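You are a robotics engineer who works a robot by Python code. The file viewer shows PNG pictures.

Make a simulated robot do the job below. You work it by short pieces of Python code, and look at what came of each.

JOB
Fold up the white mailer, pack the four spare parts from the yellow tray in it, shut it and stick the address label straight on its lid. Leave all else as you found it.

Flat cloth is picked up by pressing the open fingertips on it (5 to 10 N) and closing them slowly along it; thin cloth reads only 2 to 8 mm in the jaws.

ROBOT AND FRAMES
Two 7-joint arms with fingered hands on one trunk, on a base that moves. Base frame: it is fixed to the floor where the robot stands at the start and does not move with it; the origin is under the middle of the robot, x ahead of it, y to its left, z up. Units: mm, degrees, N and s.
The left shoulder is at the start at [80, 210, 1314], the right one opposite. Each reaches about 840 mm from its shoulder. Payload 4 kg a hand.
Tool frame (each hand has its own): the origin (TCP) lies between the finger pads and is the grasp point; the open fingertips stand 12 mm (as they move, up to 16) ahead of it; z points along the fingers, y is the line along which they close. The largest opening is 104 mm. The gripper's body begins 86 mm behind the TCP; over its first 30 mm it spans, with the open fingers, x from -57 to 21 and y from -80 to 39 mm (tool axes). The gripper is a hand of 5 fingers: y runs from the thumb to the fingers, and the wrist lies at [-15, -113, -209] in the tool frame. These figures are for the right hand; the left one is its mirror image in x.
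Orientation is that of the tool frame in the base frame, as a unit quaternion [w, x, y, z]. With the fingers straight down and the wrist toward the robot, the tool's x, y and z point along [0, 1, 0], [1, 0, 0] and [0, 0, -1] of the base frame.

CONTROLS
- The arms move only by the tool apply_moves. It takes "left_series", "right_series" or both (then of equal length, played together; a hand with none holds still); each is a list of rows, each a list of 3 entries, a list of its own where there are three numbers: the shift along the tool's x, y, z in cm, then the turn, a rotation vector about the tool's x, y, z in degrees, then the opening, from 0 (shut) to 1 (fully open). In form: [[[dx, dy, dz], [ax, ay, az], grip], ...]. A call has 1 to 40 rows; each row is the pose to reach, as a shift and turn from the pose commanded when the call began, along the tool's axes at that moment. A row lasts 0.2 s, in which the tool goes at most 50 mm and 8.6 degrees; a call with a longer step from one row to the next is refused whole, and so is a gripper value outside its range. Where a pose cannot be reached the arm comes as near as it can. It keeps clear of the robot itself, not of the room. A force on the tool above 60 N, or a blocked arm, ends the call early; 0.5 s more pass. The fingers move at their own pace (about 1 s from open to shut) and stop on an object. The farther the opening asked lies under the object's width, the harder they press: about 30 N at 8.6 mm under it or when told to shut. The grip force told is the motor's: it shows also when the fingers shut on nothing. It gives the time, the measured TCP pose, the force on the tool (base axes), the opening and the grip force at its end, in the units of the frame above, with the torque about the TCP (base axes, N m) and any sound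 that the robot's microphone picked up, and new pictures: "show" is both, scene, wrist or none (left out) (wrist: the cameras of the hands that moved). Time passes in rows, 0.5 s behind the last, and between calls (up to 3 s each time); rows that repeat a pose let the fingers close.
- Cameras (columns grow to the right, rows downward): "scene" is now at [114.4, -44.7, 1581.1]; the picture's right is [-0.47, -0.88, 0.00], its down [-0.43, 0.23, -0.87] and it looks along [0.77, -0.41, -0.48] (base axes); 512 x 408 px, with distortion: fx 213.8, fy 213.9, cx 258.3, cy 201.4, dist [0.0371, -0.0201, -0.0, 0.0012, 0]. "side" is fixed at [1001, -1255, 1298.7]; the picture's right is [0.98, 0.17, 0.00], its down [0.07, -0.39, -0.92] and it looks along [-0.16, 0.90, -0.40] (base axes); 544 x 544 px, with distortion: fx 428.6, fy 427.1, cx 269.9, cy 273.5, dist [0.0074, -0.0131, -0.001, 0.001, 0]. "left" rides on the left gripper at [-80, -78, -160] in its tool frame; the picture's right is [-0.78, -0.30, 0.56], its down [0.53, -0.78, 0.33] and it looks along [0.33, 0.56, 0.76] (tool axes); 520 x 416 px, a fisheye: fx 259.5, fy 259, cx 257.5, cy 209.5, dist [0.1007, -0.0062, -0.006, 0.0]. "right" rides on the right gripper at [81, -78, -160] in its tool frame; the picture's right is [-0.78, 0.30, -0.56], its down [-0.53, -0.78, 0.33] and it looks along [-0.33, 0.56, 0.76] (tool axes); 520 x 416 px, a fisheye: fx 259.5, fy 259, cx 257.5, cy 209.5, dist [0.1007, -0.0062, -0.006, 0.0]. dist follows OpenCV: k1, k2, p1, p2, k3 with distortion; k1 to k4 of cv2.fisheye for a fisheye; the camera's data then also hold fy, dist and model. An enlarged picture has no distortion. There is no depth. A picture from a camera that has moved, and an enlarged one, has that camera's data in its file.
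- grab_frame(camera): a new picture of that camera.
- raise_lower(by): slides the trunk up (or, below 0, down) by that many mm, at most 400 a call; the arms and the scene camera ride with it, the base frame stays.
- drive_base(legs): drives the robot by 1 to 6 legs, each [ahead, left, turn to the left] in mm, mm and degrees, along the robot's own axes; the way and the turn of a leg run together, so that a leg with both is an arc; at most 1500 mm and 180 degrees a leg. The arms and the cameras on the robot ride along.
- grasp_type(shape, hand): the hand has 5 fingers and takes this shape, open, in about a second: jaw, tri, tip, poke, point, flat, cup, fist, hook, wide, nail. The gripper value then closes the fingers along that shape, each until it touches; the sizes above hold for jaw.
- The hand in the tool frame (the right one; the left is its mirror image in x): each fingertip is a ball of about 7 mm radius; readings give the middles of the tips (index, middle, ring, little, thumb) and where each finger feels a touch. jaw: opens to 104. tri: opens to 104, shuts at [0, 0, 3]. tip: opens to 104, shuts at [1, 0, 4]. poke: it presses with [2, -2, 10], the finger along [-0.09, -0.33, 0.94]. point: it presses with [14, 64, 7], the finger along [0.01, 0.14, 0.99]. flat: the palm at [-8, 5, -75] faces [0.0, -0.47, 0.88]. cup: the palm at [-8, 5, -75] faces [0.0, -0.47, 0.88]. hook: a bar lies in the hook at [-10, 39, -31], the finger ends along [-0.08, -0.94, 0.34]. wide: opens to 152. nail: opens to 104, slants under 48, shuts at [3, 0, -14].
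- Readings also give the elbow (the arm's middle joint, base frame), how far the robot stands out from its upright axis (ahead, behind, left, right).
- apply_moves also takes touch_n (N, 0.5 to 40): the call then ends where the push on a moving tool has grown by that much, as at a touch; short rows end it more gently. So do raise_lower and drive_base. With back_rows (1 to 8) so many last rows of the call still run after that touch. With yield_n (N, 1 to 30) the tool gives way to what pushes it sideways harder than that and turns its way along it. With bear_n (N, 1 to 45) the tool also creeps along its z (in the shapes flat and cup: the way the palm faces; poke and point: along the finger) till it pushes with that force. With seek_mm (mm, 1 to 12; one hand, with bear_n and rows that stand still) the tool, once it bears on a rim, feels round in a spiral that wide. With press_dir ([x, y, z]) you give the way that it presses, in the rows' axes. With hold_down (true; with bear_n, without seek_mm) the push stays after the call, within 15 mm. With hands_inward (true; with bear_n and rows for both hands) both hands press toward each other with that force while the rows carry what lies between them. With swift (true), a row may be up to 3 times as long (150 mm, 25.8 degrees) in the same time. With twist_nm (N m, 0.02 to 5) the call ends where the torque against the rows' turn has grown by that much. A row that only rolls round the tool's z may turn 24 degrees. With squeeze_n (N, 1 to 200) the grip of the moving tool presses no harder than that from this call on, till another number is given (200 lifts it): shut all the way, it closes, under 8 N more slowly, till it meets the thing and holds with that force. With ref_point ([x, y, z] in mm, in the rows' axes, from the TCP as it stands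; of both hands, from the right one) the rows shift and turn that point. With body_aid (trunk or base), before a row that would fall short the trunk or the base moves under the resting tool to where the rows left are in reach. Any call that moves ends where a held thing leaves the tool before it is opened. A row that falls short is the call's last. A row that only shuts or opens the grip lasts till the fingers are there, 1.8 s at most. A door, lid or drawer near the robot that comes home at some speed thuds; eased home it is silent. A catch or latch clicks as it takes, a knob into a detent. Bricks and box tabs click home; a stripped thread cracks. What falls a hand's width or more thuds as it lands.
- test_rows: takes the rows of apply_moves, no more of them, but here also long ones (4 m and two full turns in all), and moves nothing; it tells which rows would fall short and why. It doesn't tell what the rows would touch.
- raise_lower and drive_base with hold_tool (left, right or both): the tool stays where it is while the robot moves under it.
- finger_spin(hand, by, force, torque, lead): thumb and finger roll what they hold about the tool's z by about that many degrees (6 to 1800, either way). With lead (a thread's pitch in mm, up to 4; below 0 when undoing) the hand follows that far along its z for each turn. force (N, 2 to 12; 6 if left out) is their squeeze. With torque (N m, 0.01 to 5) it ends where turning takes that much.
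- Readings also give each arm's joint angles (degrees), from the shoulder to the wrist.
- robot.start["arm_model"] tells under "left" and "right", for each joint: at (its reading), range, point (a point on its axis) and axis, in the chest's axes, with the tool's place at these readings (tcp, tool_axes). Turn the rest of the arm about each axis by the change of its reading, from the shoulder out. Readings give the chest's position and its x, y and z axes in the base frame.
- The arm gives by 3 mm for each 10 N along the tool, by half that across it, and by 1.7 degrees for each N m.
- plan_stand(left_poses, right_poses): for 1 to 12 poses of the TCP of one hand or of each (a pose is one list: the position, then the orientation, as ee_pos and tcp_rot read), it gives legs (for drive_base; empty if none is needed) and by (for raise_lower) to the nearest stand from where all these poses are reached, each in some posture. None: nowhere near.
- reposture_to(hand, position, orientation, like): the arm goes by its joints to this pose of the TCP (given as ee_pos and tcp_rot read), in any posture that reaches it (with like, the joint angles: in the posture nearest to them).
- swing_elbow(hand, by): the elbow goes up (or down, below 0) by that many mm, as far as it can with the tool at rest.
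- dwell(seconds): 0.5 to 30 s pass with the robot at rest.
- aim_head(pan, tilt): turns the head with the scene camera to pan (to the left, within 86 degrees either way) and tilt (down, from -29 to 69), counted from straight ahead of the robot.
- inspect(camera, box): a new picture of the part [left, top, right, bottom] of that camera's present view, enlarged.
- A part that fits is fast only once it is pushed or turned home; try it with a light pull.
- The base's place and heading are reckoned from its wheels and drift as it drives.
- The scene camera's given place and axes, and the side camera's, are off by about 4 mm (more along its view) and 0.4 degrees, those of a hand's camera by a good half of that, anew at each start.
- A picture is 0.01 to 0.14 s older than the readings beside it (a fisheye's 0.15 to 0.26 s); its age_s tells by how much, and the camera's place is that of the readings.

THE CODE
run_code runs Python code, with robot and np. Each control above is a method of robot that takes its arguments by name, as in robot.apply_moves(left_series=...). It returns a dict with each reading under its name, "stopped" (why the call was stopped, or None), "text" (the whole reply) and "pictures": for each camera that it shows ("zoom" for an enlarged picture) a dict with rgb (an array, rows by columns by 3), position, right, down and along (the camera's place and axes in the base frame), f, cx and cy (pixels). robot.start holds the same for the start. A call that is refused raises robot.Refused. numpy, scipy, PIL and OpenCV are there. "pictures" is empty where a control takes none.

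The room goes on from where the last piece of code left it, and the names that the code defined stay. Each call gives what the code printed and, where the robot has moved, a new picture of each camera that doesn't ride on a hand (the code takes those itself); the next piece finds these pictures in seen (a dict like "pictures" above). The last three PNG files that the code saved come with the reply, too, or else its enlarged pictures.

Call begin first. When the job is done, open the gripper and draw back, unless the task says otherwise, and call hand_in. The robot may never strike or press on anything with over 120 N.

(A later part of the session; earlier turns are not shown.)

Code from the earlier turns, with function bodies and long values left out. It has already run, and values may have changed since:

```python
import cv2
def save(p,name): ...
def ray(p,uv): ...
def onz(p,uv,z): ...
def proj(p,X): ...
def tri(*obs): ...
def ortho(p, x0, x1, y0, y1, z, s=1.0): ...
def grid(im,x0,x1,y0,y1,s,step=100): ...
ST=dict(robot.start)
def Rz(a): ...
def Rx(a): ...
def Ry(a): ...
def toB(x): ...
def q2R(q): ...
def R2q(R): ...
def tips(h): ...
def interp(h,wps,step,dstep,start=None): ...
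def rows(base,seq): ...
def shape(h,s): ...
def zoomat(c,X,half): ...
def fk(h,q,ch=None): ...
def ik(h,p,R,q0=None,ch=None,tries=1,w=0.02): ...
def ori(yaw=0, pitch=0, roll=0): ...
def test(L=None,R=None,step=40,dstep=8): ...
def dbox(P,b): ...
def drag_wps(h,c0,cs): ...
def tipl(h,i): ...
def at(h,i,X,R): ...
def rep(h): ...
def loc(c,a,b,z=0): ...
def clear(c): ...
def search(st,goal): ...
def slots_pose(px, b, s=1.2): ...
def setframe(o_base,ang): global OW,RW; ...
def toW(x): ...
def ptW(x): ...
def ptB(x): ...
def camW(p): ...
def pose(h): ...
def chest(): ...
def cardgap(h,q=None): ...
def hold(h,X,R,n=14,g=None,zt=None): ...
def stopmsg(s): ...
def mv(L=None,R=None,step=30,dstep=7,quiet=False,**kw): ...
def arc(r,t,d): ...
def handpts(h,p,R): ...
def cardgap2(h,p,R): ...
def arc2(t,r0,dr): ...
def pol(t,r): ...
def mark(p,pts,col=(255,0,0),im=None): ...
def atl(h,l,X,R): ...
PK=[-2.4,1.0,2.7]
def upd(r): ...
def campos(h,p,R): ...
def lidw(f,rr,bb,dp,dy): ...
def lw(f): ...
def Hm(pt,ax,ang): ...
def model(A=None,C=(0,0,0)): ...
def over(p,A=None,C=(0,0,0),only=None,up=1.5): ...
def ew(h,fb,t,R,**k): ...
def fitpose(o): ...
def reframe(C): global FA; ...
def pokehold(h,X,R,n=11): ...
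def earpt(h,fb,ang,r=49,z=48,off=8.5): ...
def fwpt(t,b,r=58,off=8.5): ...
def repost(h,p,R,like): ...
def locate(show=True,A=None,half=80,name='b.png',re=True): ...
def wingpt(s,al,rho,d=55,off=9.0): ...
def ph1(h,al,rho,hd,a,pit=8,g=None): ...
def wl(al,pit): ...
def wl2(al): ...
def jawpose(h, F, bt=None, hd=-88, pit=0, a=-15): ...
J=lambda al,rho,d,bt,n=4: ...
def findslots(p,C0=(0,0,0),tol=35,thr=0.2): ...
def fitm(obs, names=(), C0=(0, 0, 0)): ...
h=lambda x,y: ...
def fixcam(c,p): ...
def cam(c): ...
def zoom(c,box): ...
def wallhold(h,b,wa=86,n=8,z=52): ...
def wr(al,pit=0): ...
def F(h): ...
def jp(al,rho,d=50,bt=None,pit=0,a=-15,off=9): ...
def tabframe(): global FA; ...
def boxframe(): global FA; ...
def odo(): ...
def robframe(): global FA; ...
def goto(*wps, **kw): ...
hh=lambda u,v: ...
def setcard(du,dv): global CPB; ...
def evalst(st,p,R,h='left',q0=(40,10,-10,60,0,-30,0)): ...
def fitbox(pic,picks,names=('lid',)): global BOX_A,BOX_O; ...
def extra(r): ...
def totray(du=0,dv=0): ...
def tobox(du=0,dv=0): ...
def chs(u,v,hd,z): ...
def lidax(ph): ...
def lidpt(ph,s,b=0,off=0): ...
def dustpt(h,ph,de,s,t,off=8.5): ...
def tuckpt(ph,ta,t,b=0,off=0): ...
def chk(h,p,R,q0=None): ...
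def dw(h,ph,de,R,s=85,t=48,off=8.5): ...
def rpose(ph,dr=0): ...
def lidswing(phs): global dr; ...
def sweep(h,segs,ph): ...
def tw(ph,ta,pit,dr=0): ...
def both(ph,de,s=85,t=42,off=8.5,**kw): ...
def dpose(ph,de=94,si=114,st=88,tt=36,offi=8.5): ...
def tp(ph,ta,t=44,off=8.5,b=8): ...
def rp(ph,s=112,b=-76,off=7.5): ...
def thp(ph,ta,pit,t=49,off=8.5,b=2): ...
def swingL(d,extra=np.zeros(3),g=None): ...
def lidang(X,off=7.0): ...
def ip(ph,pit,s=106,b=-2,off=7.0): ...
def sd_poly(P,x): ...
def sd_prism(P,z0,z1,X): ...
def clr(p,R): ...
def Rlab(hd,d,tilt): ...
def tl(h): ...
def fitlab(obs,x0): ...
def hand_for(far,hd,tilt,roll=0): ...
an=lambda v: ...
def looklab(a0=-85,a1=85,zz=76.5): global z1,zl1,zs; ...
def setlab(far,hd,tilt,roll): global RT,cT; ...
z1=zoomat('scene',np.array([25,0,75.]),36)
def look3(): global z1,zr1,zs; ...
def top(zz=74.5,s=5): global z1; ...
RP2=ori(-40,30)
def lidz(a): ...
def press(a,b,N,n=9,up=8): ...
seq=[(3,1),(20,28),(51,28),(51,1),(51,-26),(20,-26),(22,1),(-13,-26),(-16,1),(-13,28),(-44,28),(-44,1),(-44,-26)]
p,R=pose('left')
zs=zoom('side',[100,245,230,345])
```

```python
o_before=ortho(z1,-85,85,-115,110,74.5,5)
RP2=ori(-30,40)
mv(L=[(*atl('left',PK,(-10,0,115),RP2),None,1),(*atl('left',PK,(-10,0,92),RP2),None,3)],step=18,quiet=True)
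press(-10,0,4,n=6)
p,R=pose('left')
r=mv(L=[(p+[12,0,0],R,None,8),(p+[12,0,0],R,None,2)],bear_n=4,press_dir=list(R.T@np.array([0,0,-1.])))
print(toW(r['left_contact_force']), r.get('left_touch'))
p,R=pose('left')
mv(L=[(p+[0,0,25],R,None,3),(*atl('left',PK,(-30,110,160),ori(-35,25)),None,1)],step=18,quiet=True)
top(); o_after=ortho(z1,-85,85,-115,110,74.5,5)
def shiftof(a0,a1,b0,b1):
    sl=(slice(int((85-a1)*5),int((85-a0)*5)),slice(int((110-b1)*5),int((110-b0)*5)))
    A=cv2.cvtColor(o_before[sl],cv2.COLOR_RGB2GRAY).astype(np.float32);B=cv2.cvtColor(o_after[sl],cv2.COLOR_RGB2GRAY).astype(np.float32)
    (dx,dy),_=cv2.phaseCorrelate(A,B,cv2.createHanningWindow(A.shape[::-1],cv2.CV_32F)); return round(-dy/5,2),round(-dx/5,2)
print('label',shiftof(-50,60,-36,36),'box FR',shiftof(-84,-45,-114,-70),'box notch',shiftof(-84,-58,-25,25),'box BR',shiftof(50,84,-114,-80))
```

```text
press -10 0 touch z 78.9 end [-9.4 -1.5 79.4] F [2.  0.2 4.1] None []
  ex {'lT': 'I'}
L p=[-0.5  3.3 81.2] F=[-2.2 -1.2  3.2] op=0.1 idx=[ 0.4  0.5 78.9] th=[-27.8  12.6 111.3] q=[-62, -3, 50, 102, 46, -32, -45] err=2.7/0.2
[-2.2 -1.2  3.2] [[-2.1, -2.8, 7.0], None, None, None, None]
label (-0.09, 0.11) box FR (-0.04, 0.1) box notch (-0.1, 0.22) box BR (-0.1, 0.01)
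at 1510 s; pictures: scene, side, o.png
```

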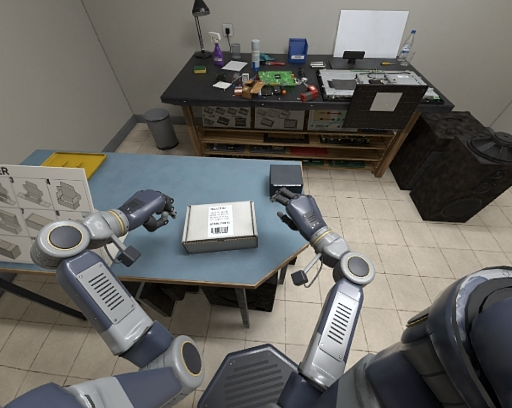

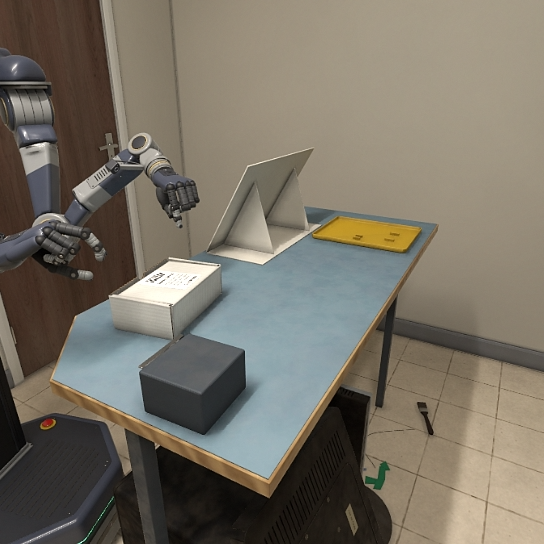

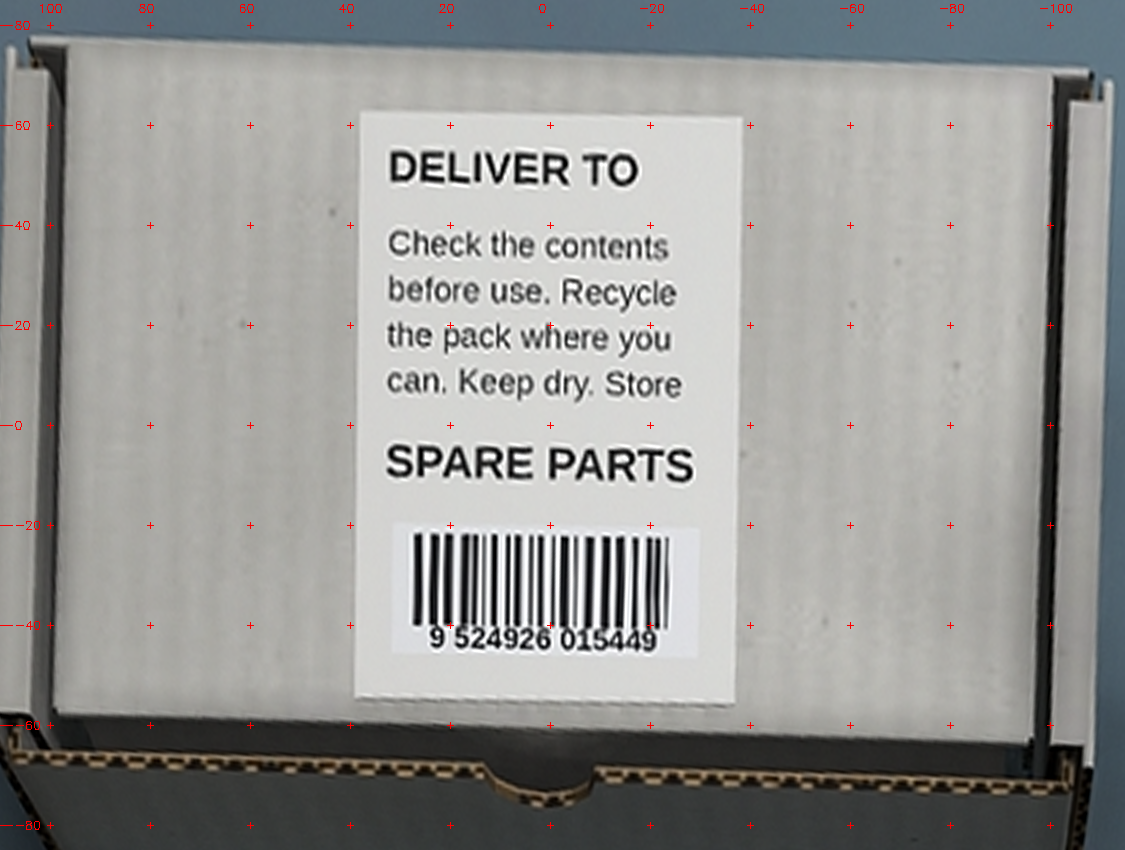

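```python
RP2=ori(-35,32)
mv(L=[(*atl('left',PK,(54,30,120),RP2),None,1),(*atl('left',PK,(54,30,95),RP2),None,3)],step=18,quiet=True)
press(54,30,5,n=5)
way=[[(-46,31)],[(-46,16),(54,15)],[(54,0),(-46,1)],[(-46,-14),(54,-15)],[(54,-30),(-46,-29)]]
for w in way:
    p,R=pose('left'); t=p+R@np.array(PK)
    L_=[(p+np.array([a-t[0],b-t[1],(a-t[0])*0.035]),R,None,1) for a,b in w]
    r=mv(L=L_+[(L_[-1][0],R,None,2)],step=5,bear_n=5,press_dir=list(R.T@np.array([0,0,-1.])),quiet=True)
    p,R=pose('left'); print((p+R@np.array(PK)).round(1),toW(r['left_contact_force']),r['stopped'])
    if r['stopped']: break
p,R=pose('left')
mv(L=[(p+[0,0,25],R,None,3),(*atl('left',PK,(-30,110,160),ori(-35,25)),None,1)],step=18,quiet=True)
top(); o_after=ortho(z1,-85,85,-115,110,74.5,5)
print('label',shiftof(-50,60,-36,36),'box FR',shiftof(-84,-45,-114,-70),'box notch',shiftof(-84,-58,-25,25),'box BR',shiftof(50,84,-114,-80))
```

```text
press 54 30 touch z 81.8 end [53.4 30.5 80.8] F [0.  1.3 4.7] None []
[-45.2  29.2  77.1] [ 1.3 -0.1  4.8] None
[52.8 16.6 80.7] [-2.5 -0.3  4.6] None
[-44.   -0.1  76.9] [0.6 0.3 4.5] None
[ 51.5 -13.9  80.4] [-3.2  0.2  4.9] None
[-44.5 -28.7  76.8] [ 2.8 -0.   5.3] None
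label (0.04, 0.09) box FR (0.03, -0.2) box notch (-0.09, 0.07) box BR (-0.06, 0.0)
at 1547 s; pictures: scene, side, o.png
```

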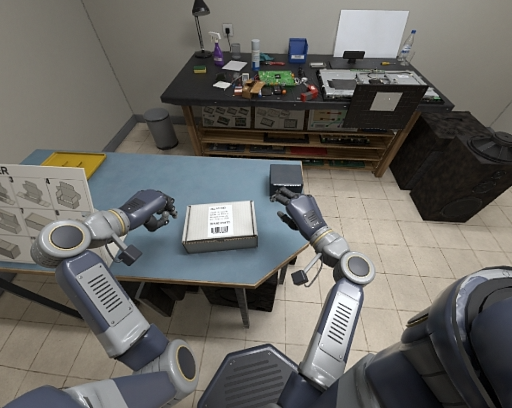

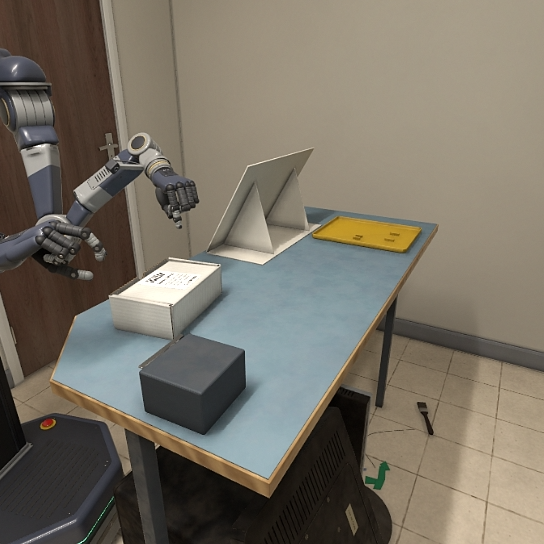

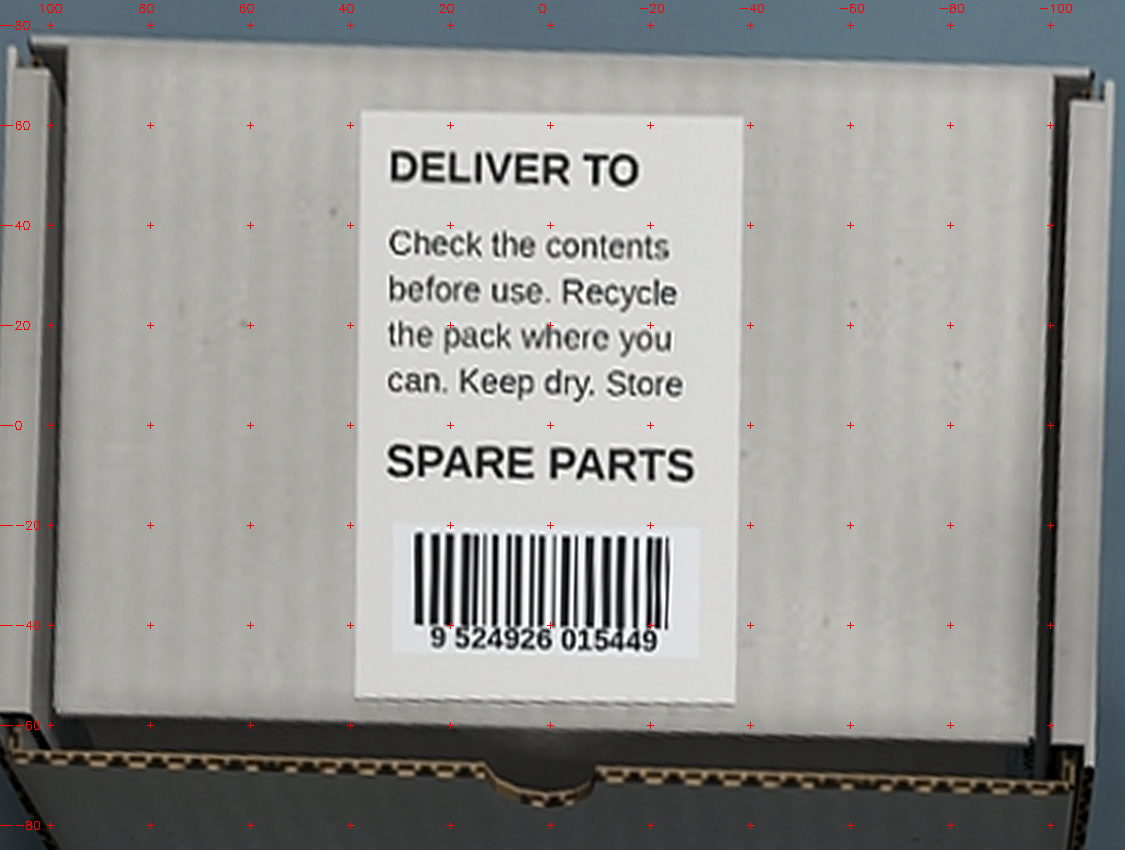

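```python
r=upd(robot.raise_lower(by=150)); print(r['stopped'])
pl,Rl_=pose('left'); pr,Rr=pose('right')
chk('left',np.array([-110,120,310.]),ori(-15,20),ST['left_joint angles']); chk('right',np.array([-90,-240,320.]),ori(15,35),ST['right_joint angles'])
mv(L=[(np.array([-110,120,310.]),ori(-15,20),None,1)],R=[(np.array([-90,-240,320.]),ori(15,35),None,1)],step=15,dstep=4)
shape('left','jaw'); shape('right','jaw')
mv(L=[(None,None,1.0,4)],R=[(None,None,1.0,4)],squeeze_n=200)
r=upd(robot.dwell(seconds=10)); print(r['stopped'])
z1=zoomat('scene',np.array([5,0,60.]),50); zs=zoom('side',[90,130,450,490]); zt=zoom('side',[305,185,425,285])
for p_,n in((z1,'z'),(zs,'sd'),(zt,'t')): save(cv2.resize(p_['rgb'],None,fx=2,fy=2,interpolation=cv2.INTER_CUBIC),n+'.png')
print(robot.start['pictures'].keys())
```

```text
None
left [-110.  120.  310.] e 0.0 q [-37, -3, 41, 136, 21, -79, -15] mar 11 card [496, 421, 278] 219.0 elb [-480.  161.  246.]
right [ -90. -240.  320.] e 0.0 q [83, -33, -42, 138, 41, -75, -61] mar 9 card [638, 638, 590] 566.0 elb [-461.  -95.  301.]
L p=[-109.9  121.1  310.1] F=[0.5 0.4 0.1] op=0.1 idx=[-108.4  118.6  307.2] th=[-127.4  119.9  347.9] q=[-44, -4, 48, 136, 22, -78, -15] err=1.1/0.5
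R p=[ -89.8 -240.5  322.2] F=[-0.7 -0.4  0.1] op=30.1 idx=[ -71.6 -226.4  332.1] th=[-106.5 -244.9  306.5] q=[79, -31, -40, 139, 41, -73, -59] err=2.3/0.3
L p=[-110.1  120.7  310.7] F=[ 0.3 -0.5  0.4] op=102.8 idx=[-61.8 101.1 326.3] th=[-162.8  135.6  288.1] q=[-44, -4, 48, 136, 22, -78, -15] err=0.1/0.0
R p=[ -90.2 -240.6  321.4] F=[-0.2 -0.2  0. ] op=96.0 idx=[ -42.8 -222.   353.2] th=[-135.5 -253.3  285.5] q=[79, -31, -40, 139, 41, -73, -59] err=0.1/0.0
None
dict_keys(['scene', 'right', 'left', 'side'])
at 1565 s; pictures: scene, side, z.png, sd.png, t.png
```

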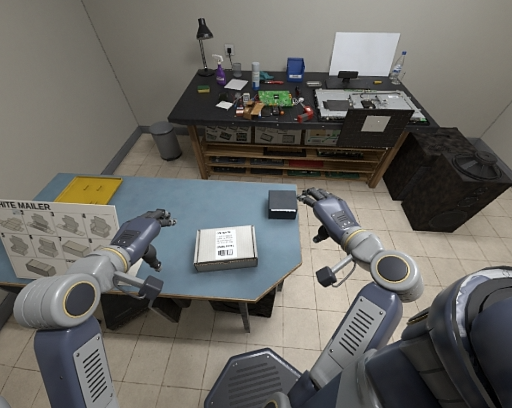

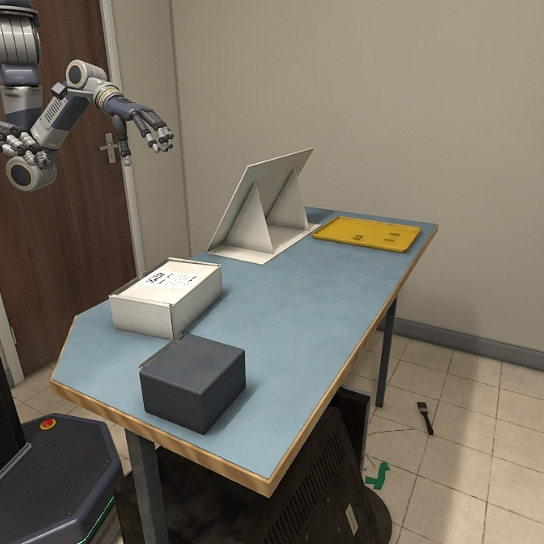

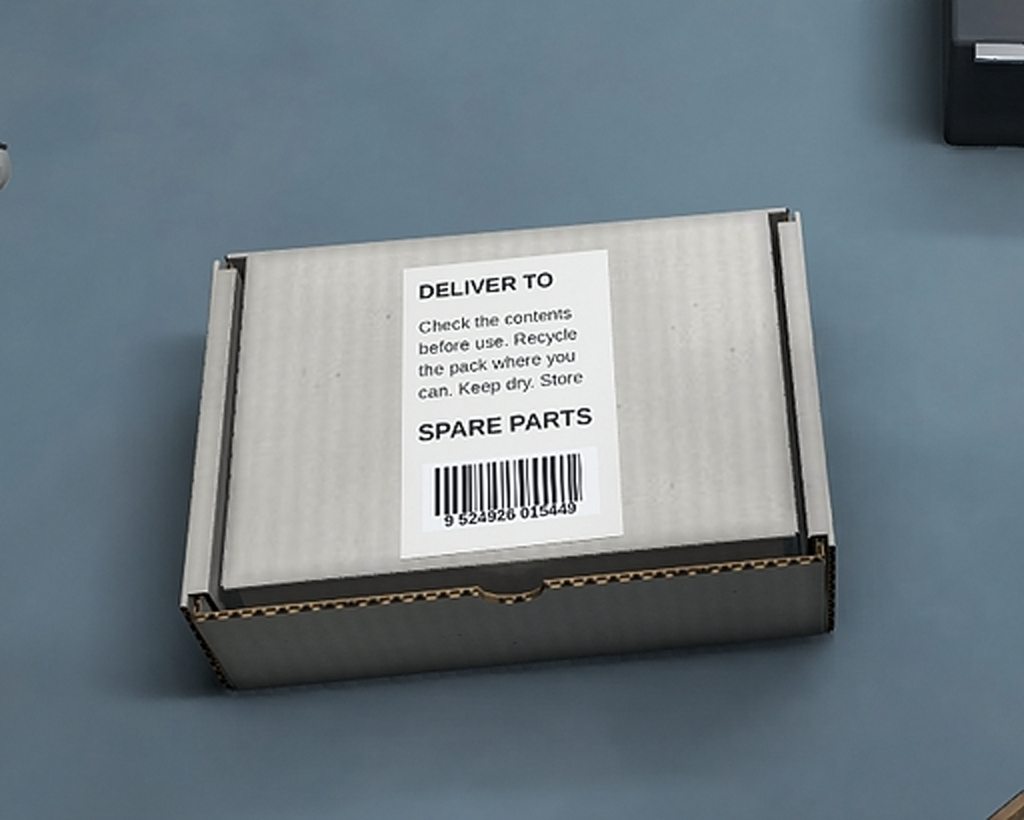

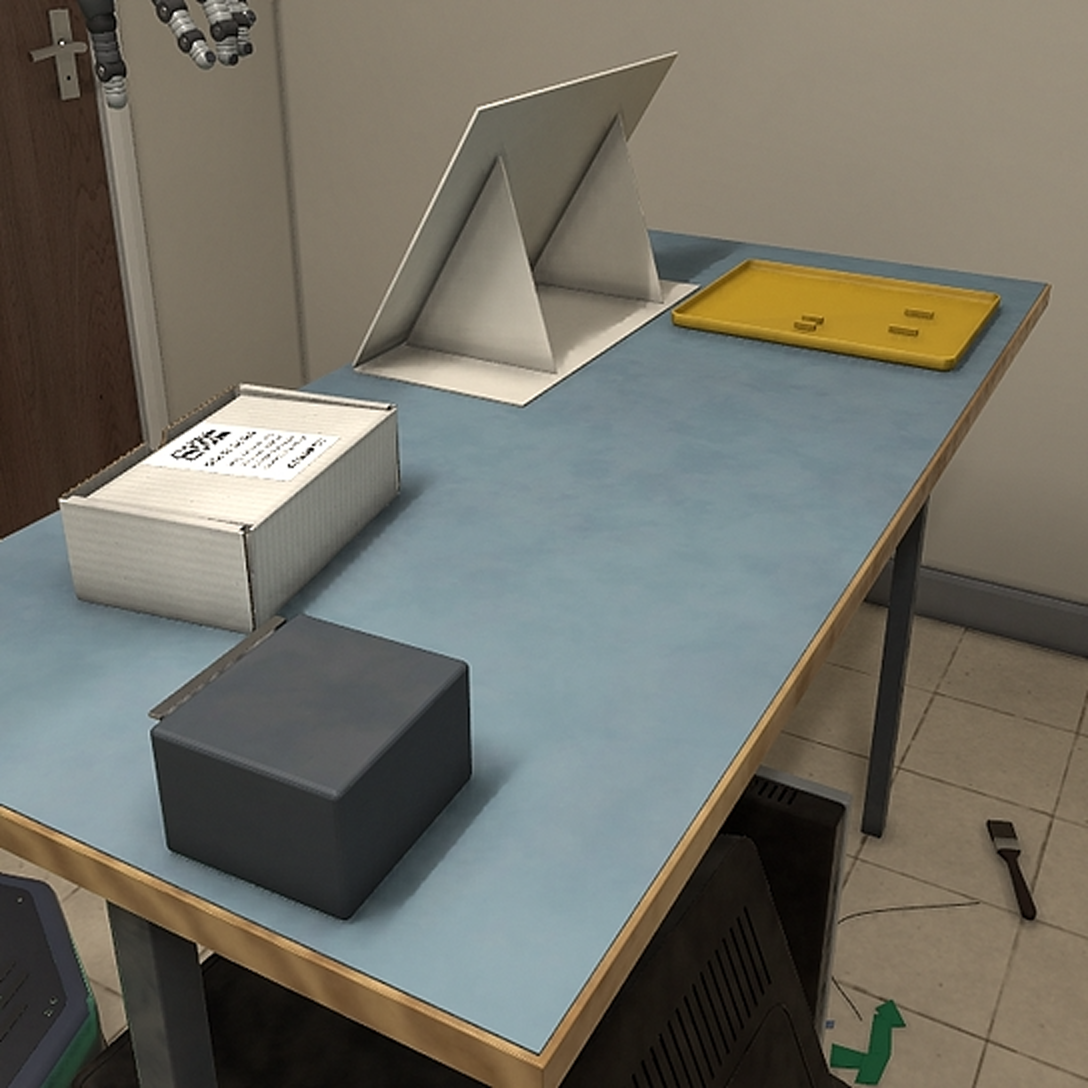

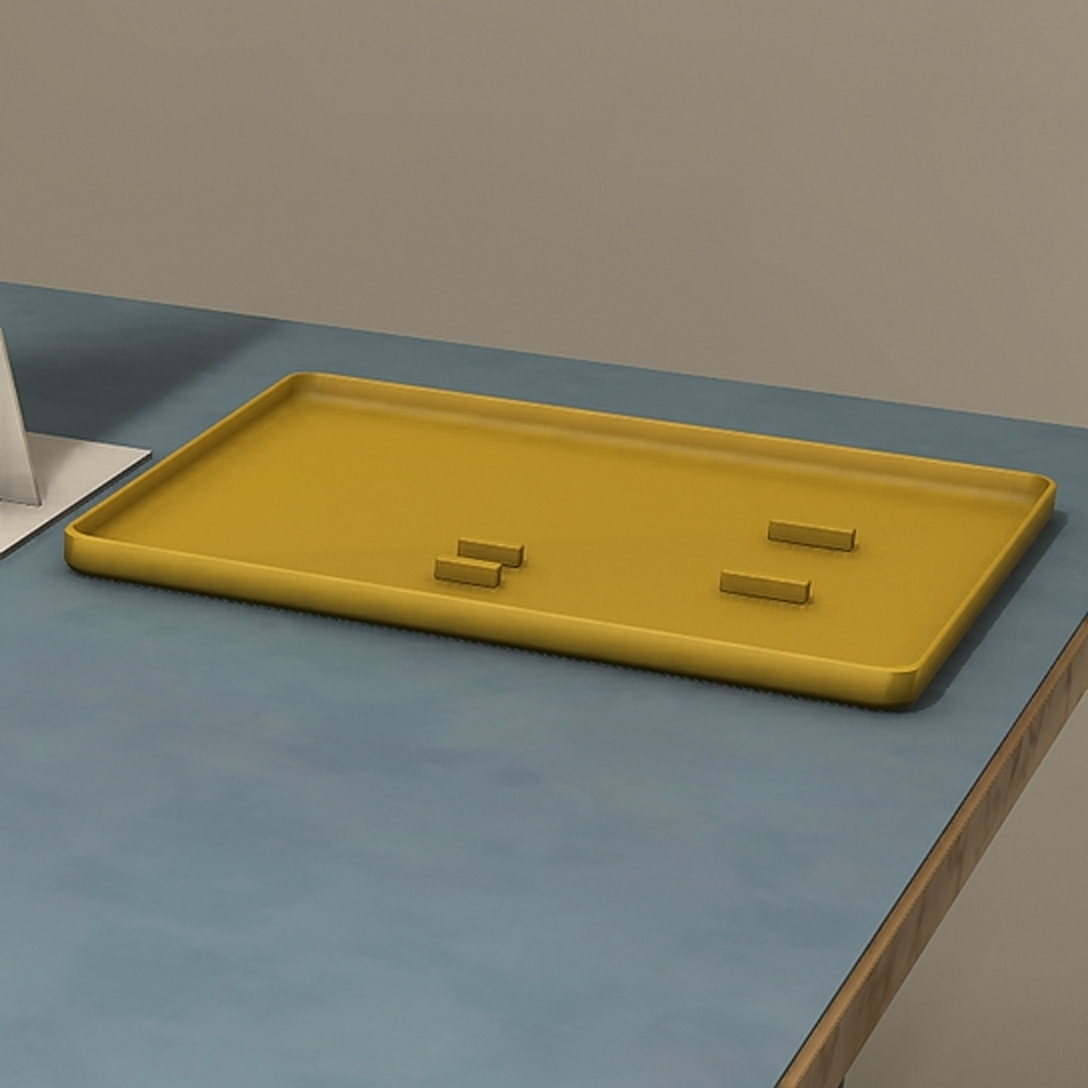

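```python
a=robot.start['pictures']['side']['rgb']; b=robot.grab_frame(camera='side')['pictures']['side']['rgb']
d=np.clip(np.abs(a.astype(int)-b.astype(int))*3,0,255).astype(np.uint8)
save(np.hstack([a,b,d]),'cmp.png')
```

```text
at 1567 s; pictures: cmp.png
```

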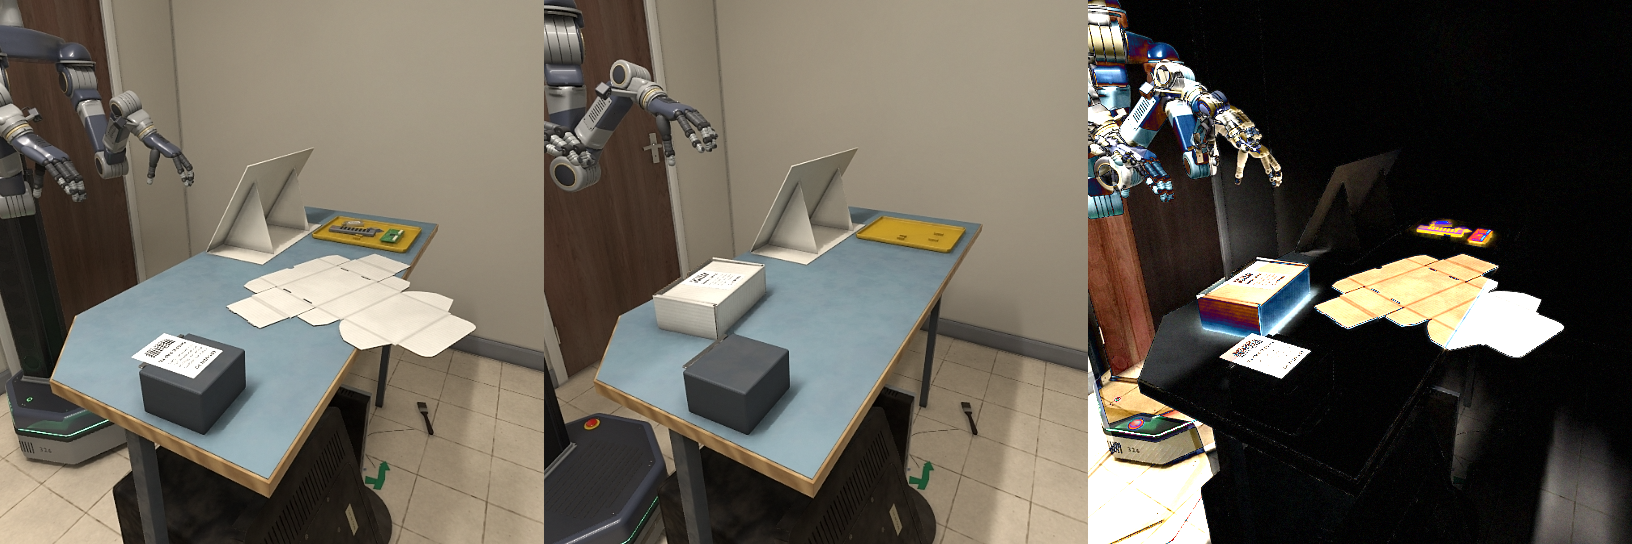

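Request:
hand_in()

```text
Handed in.
```

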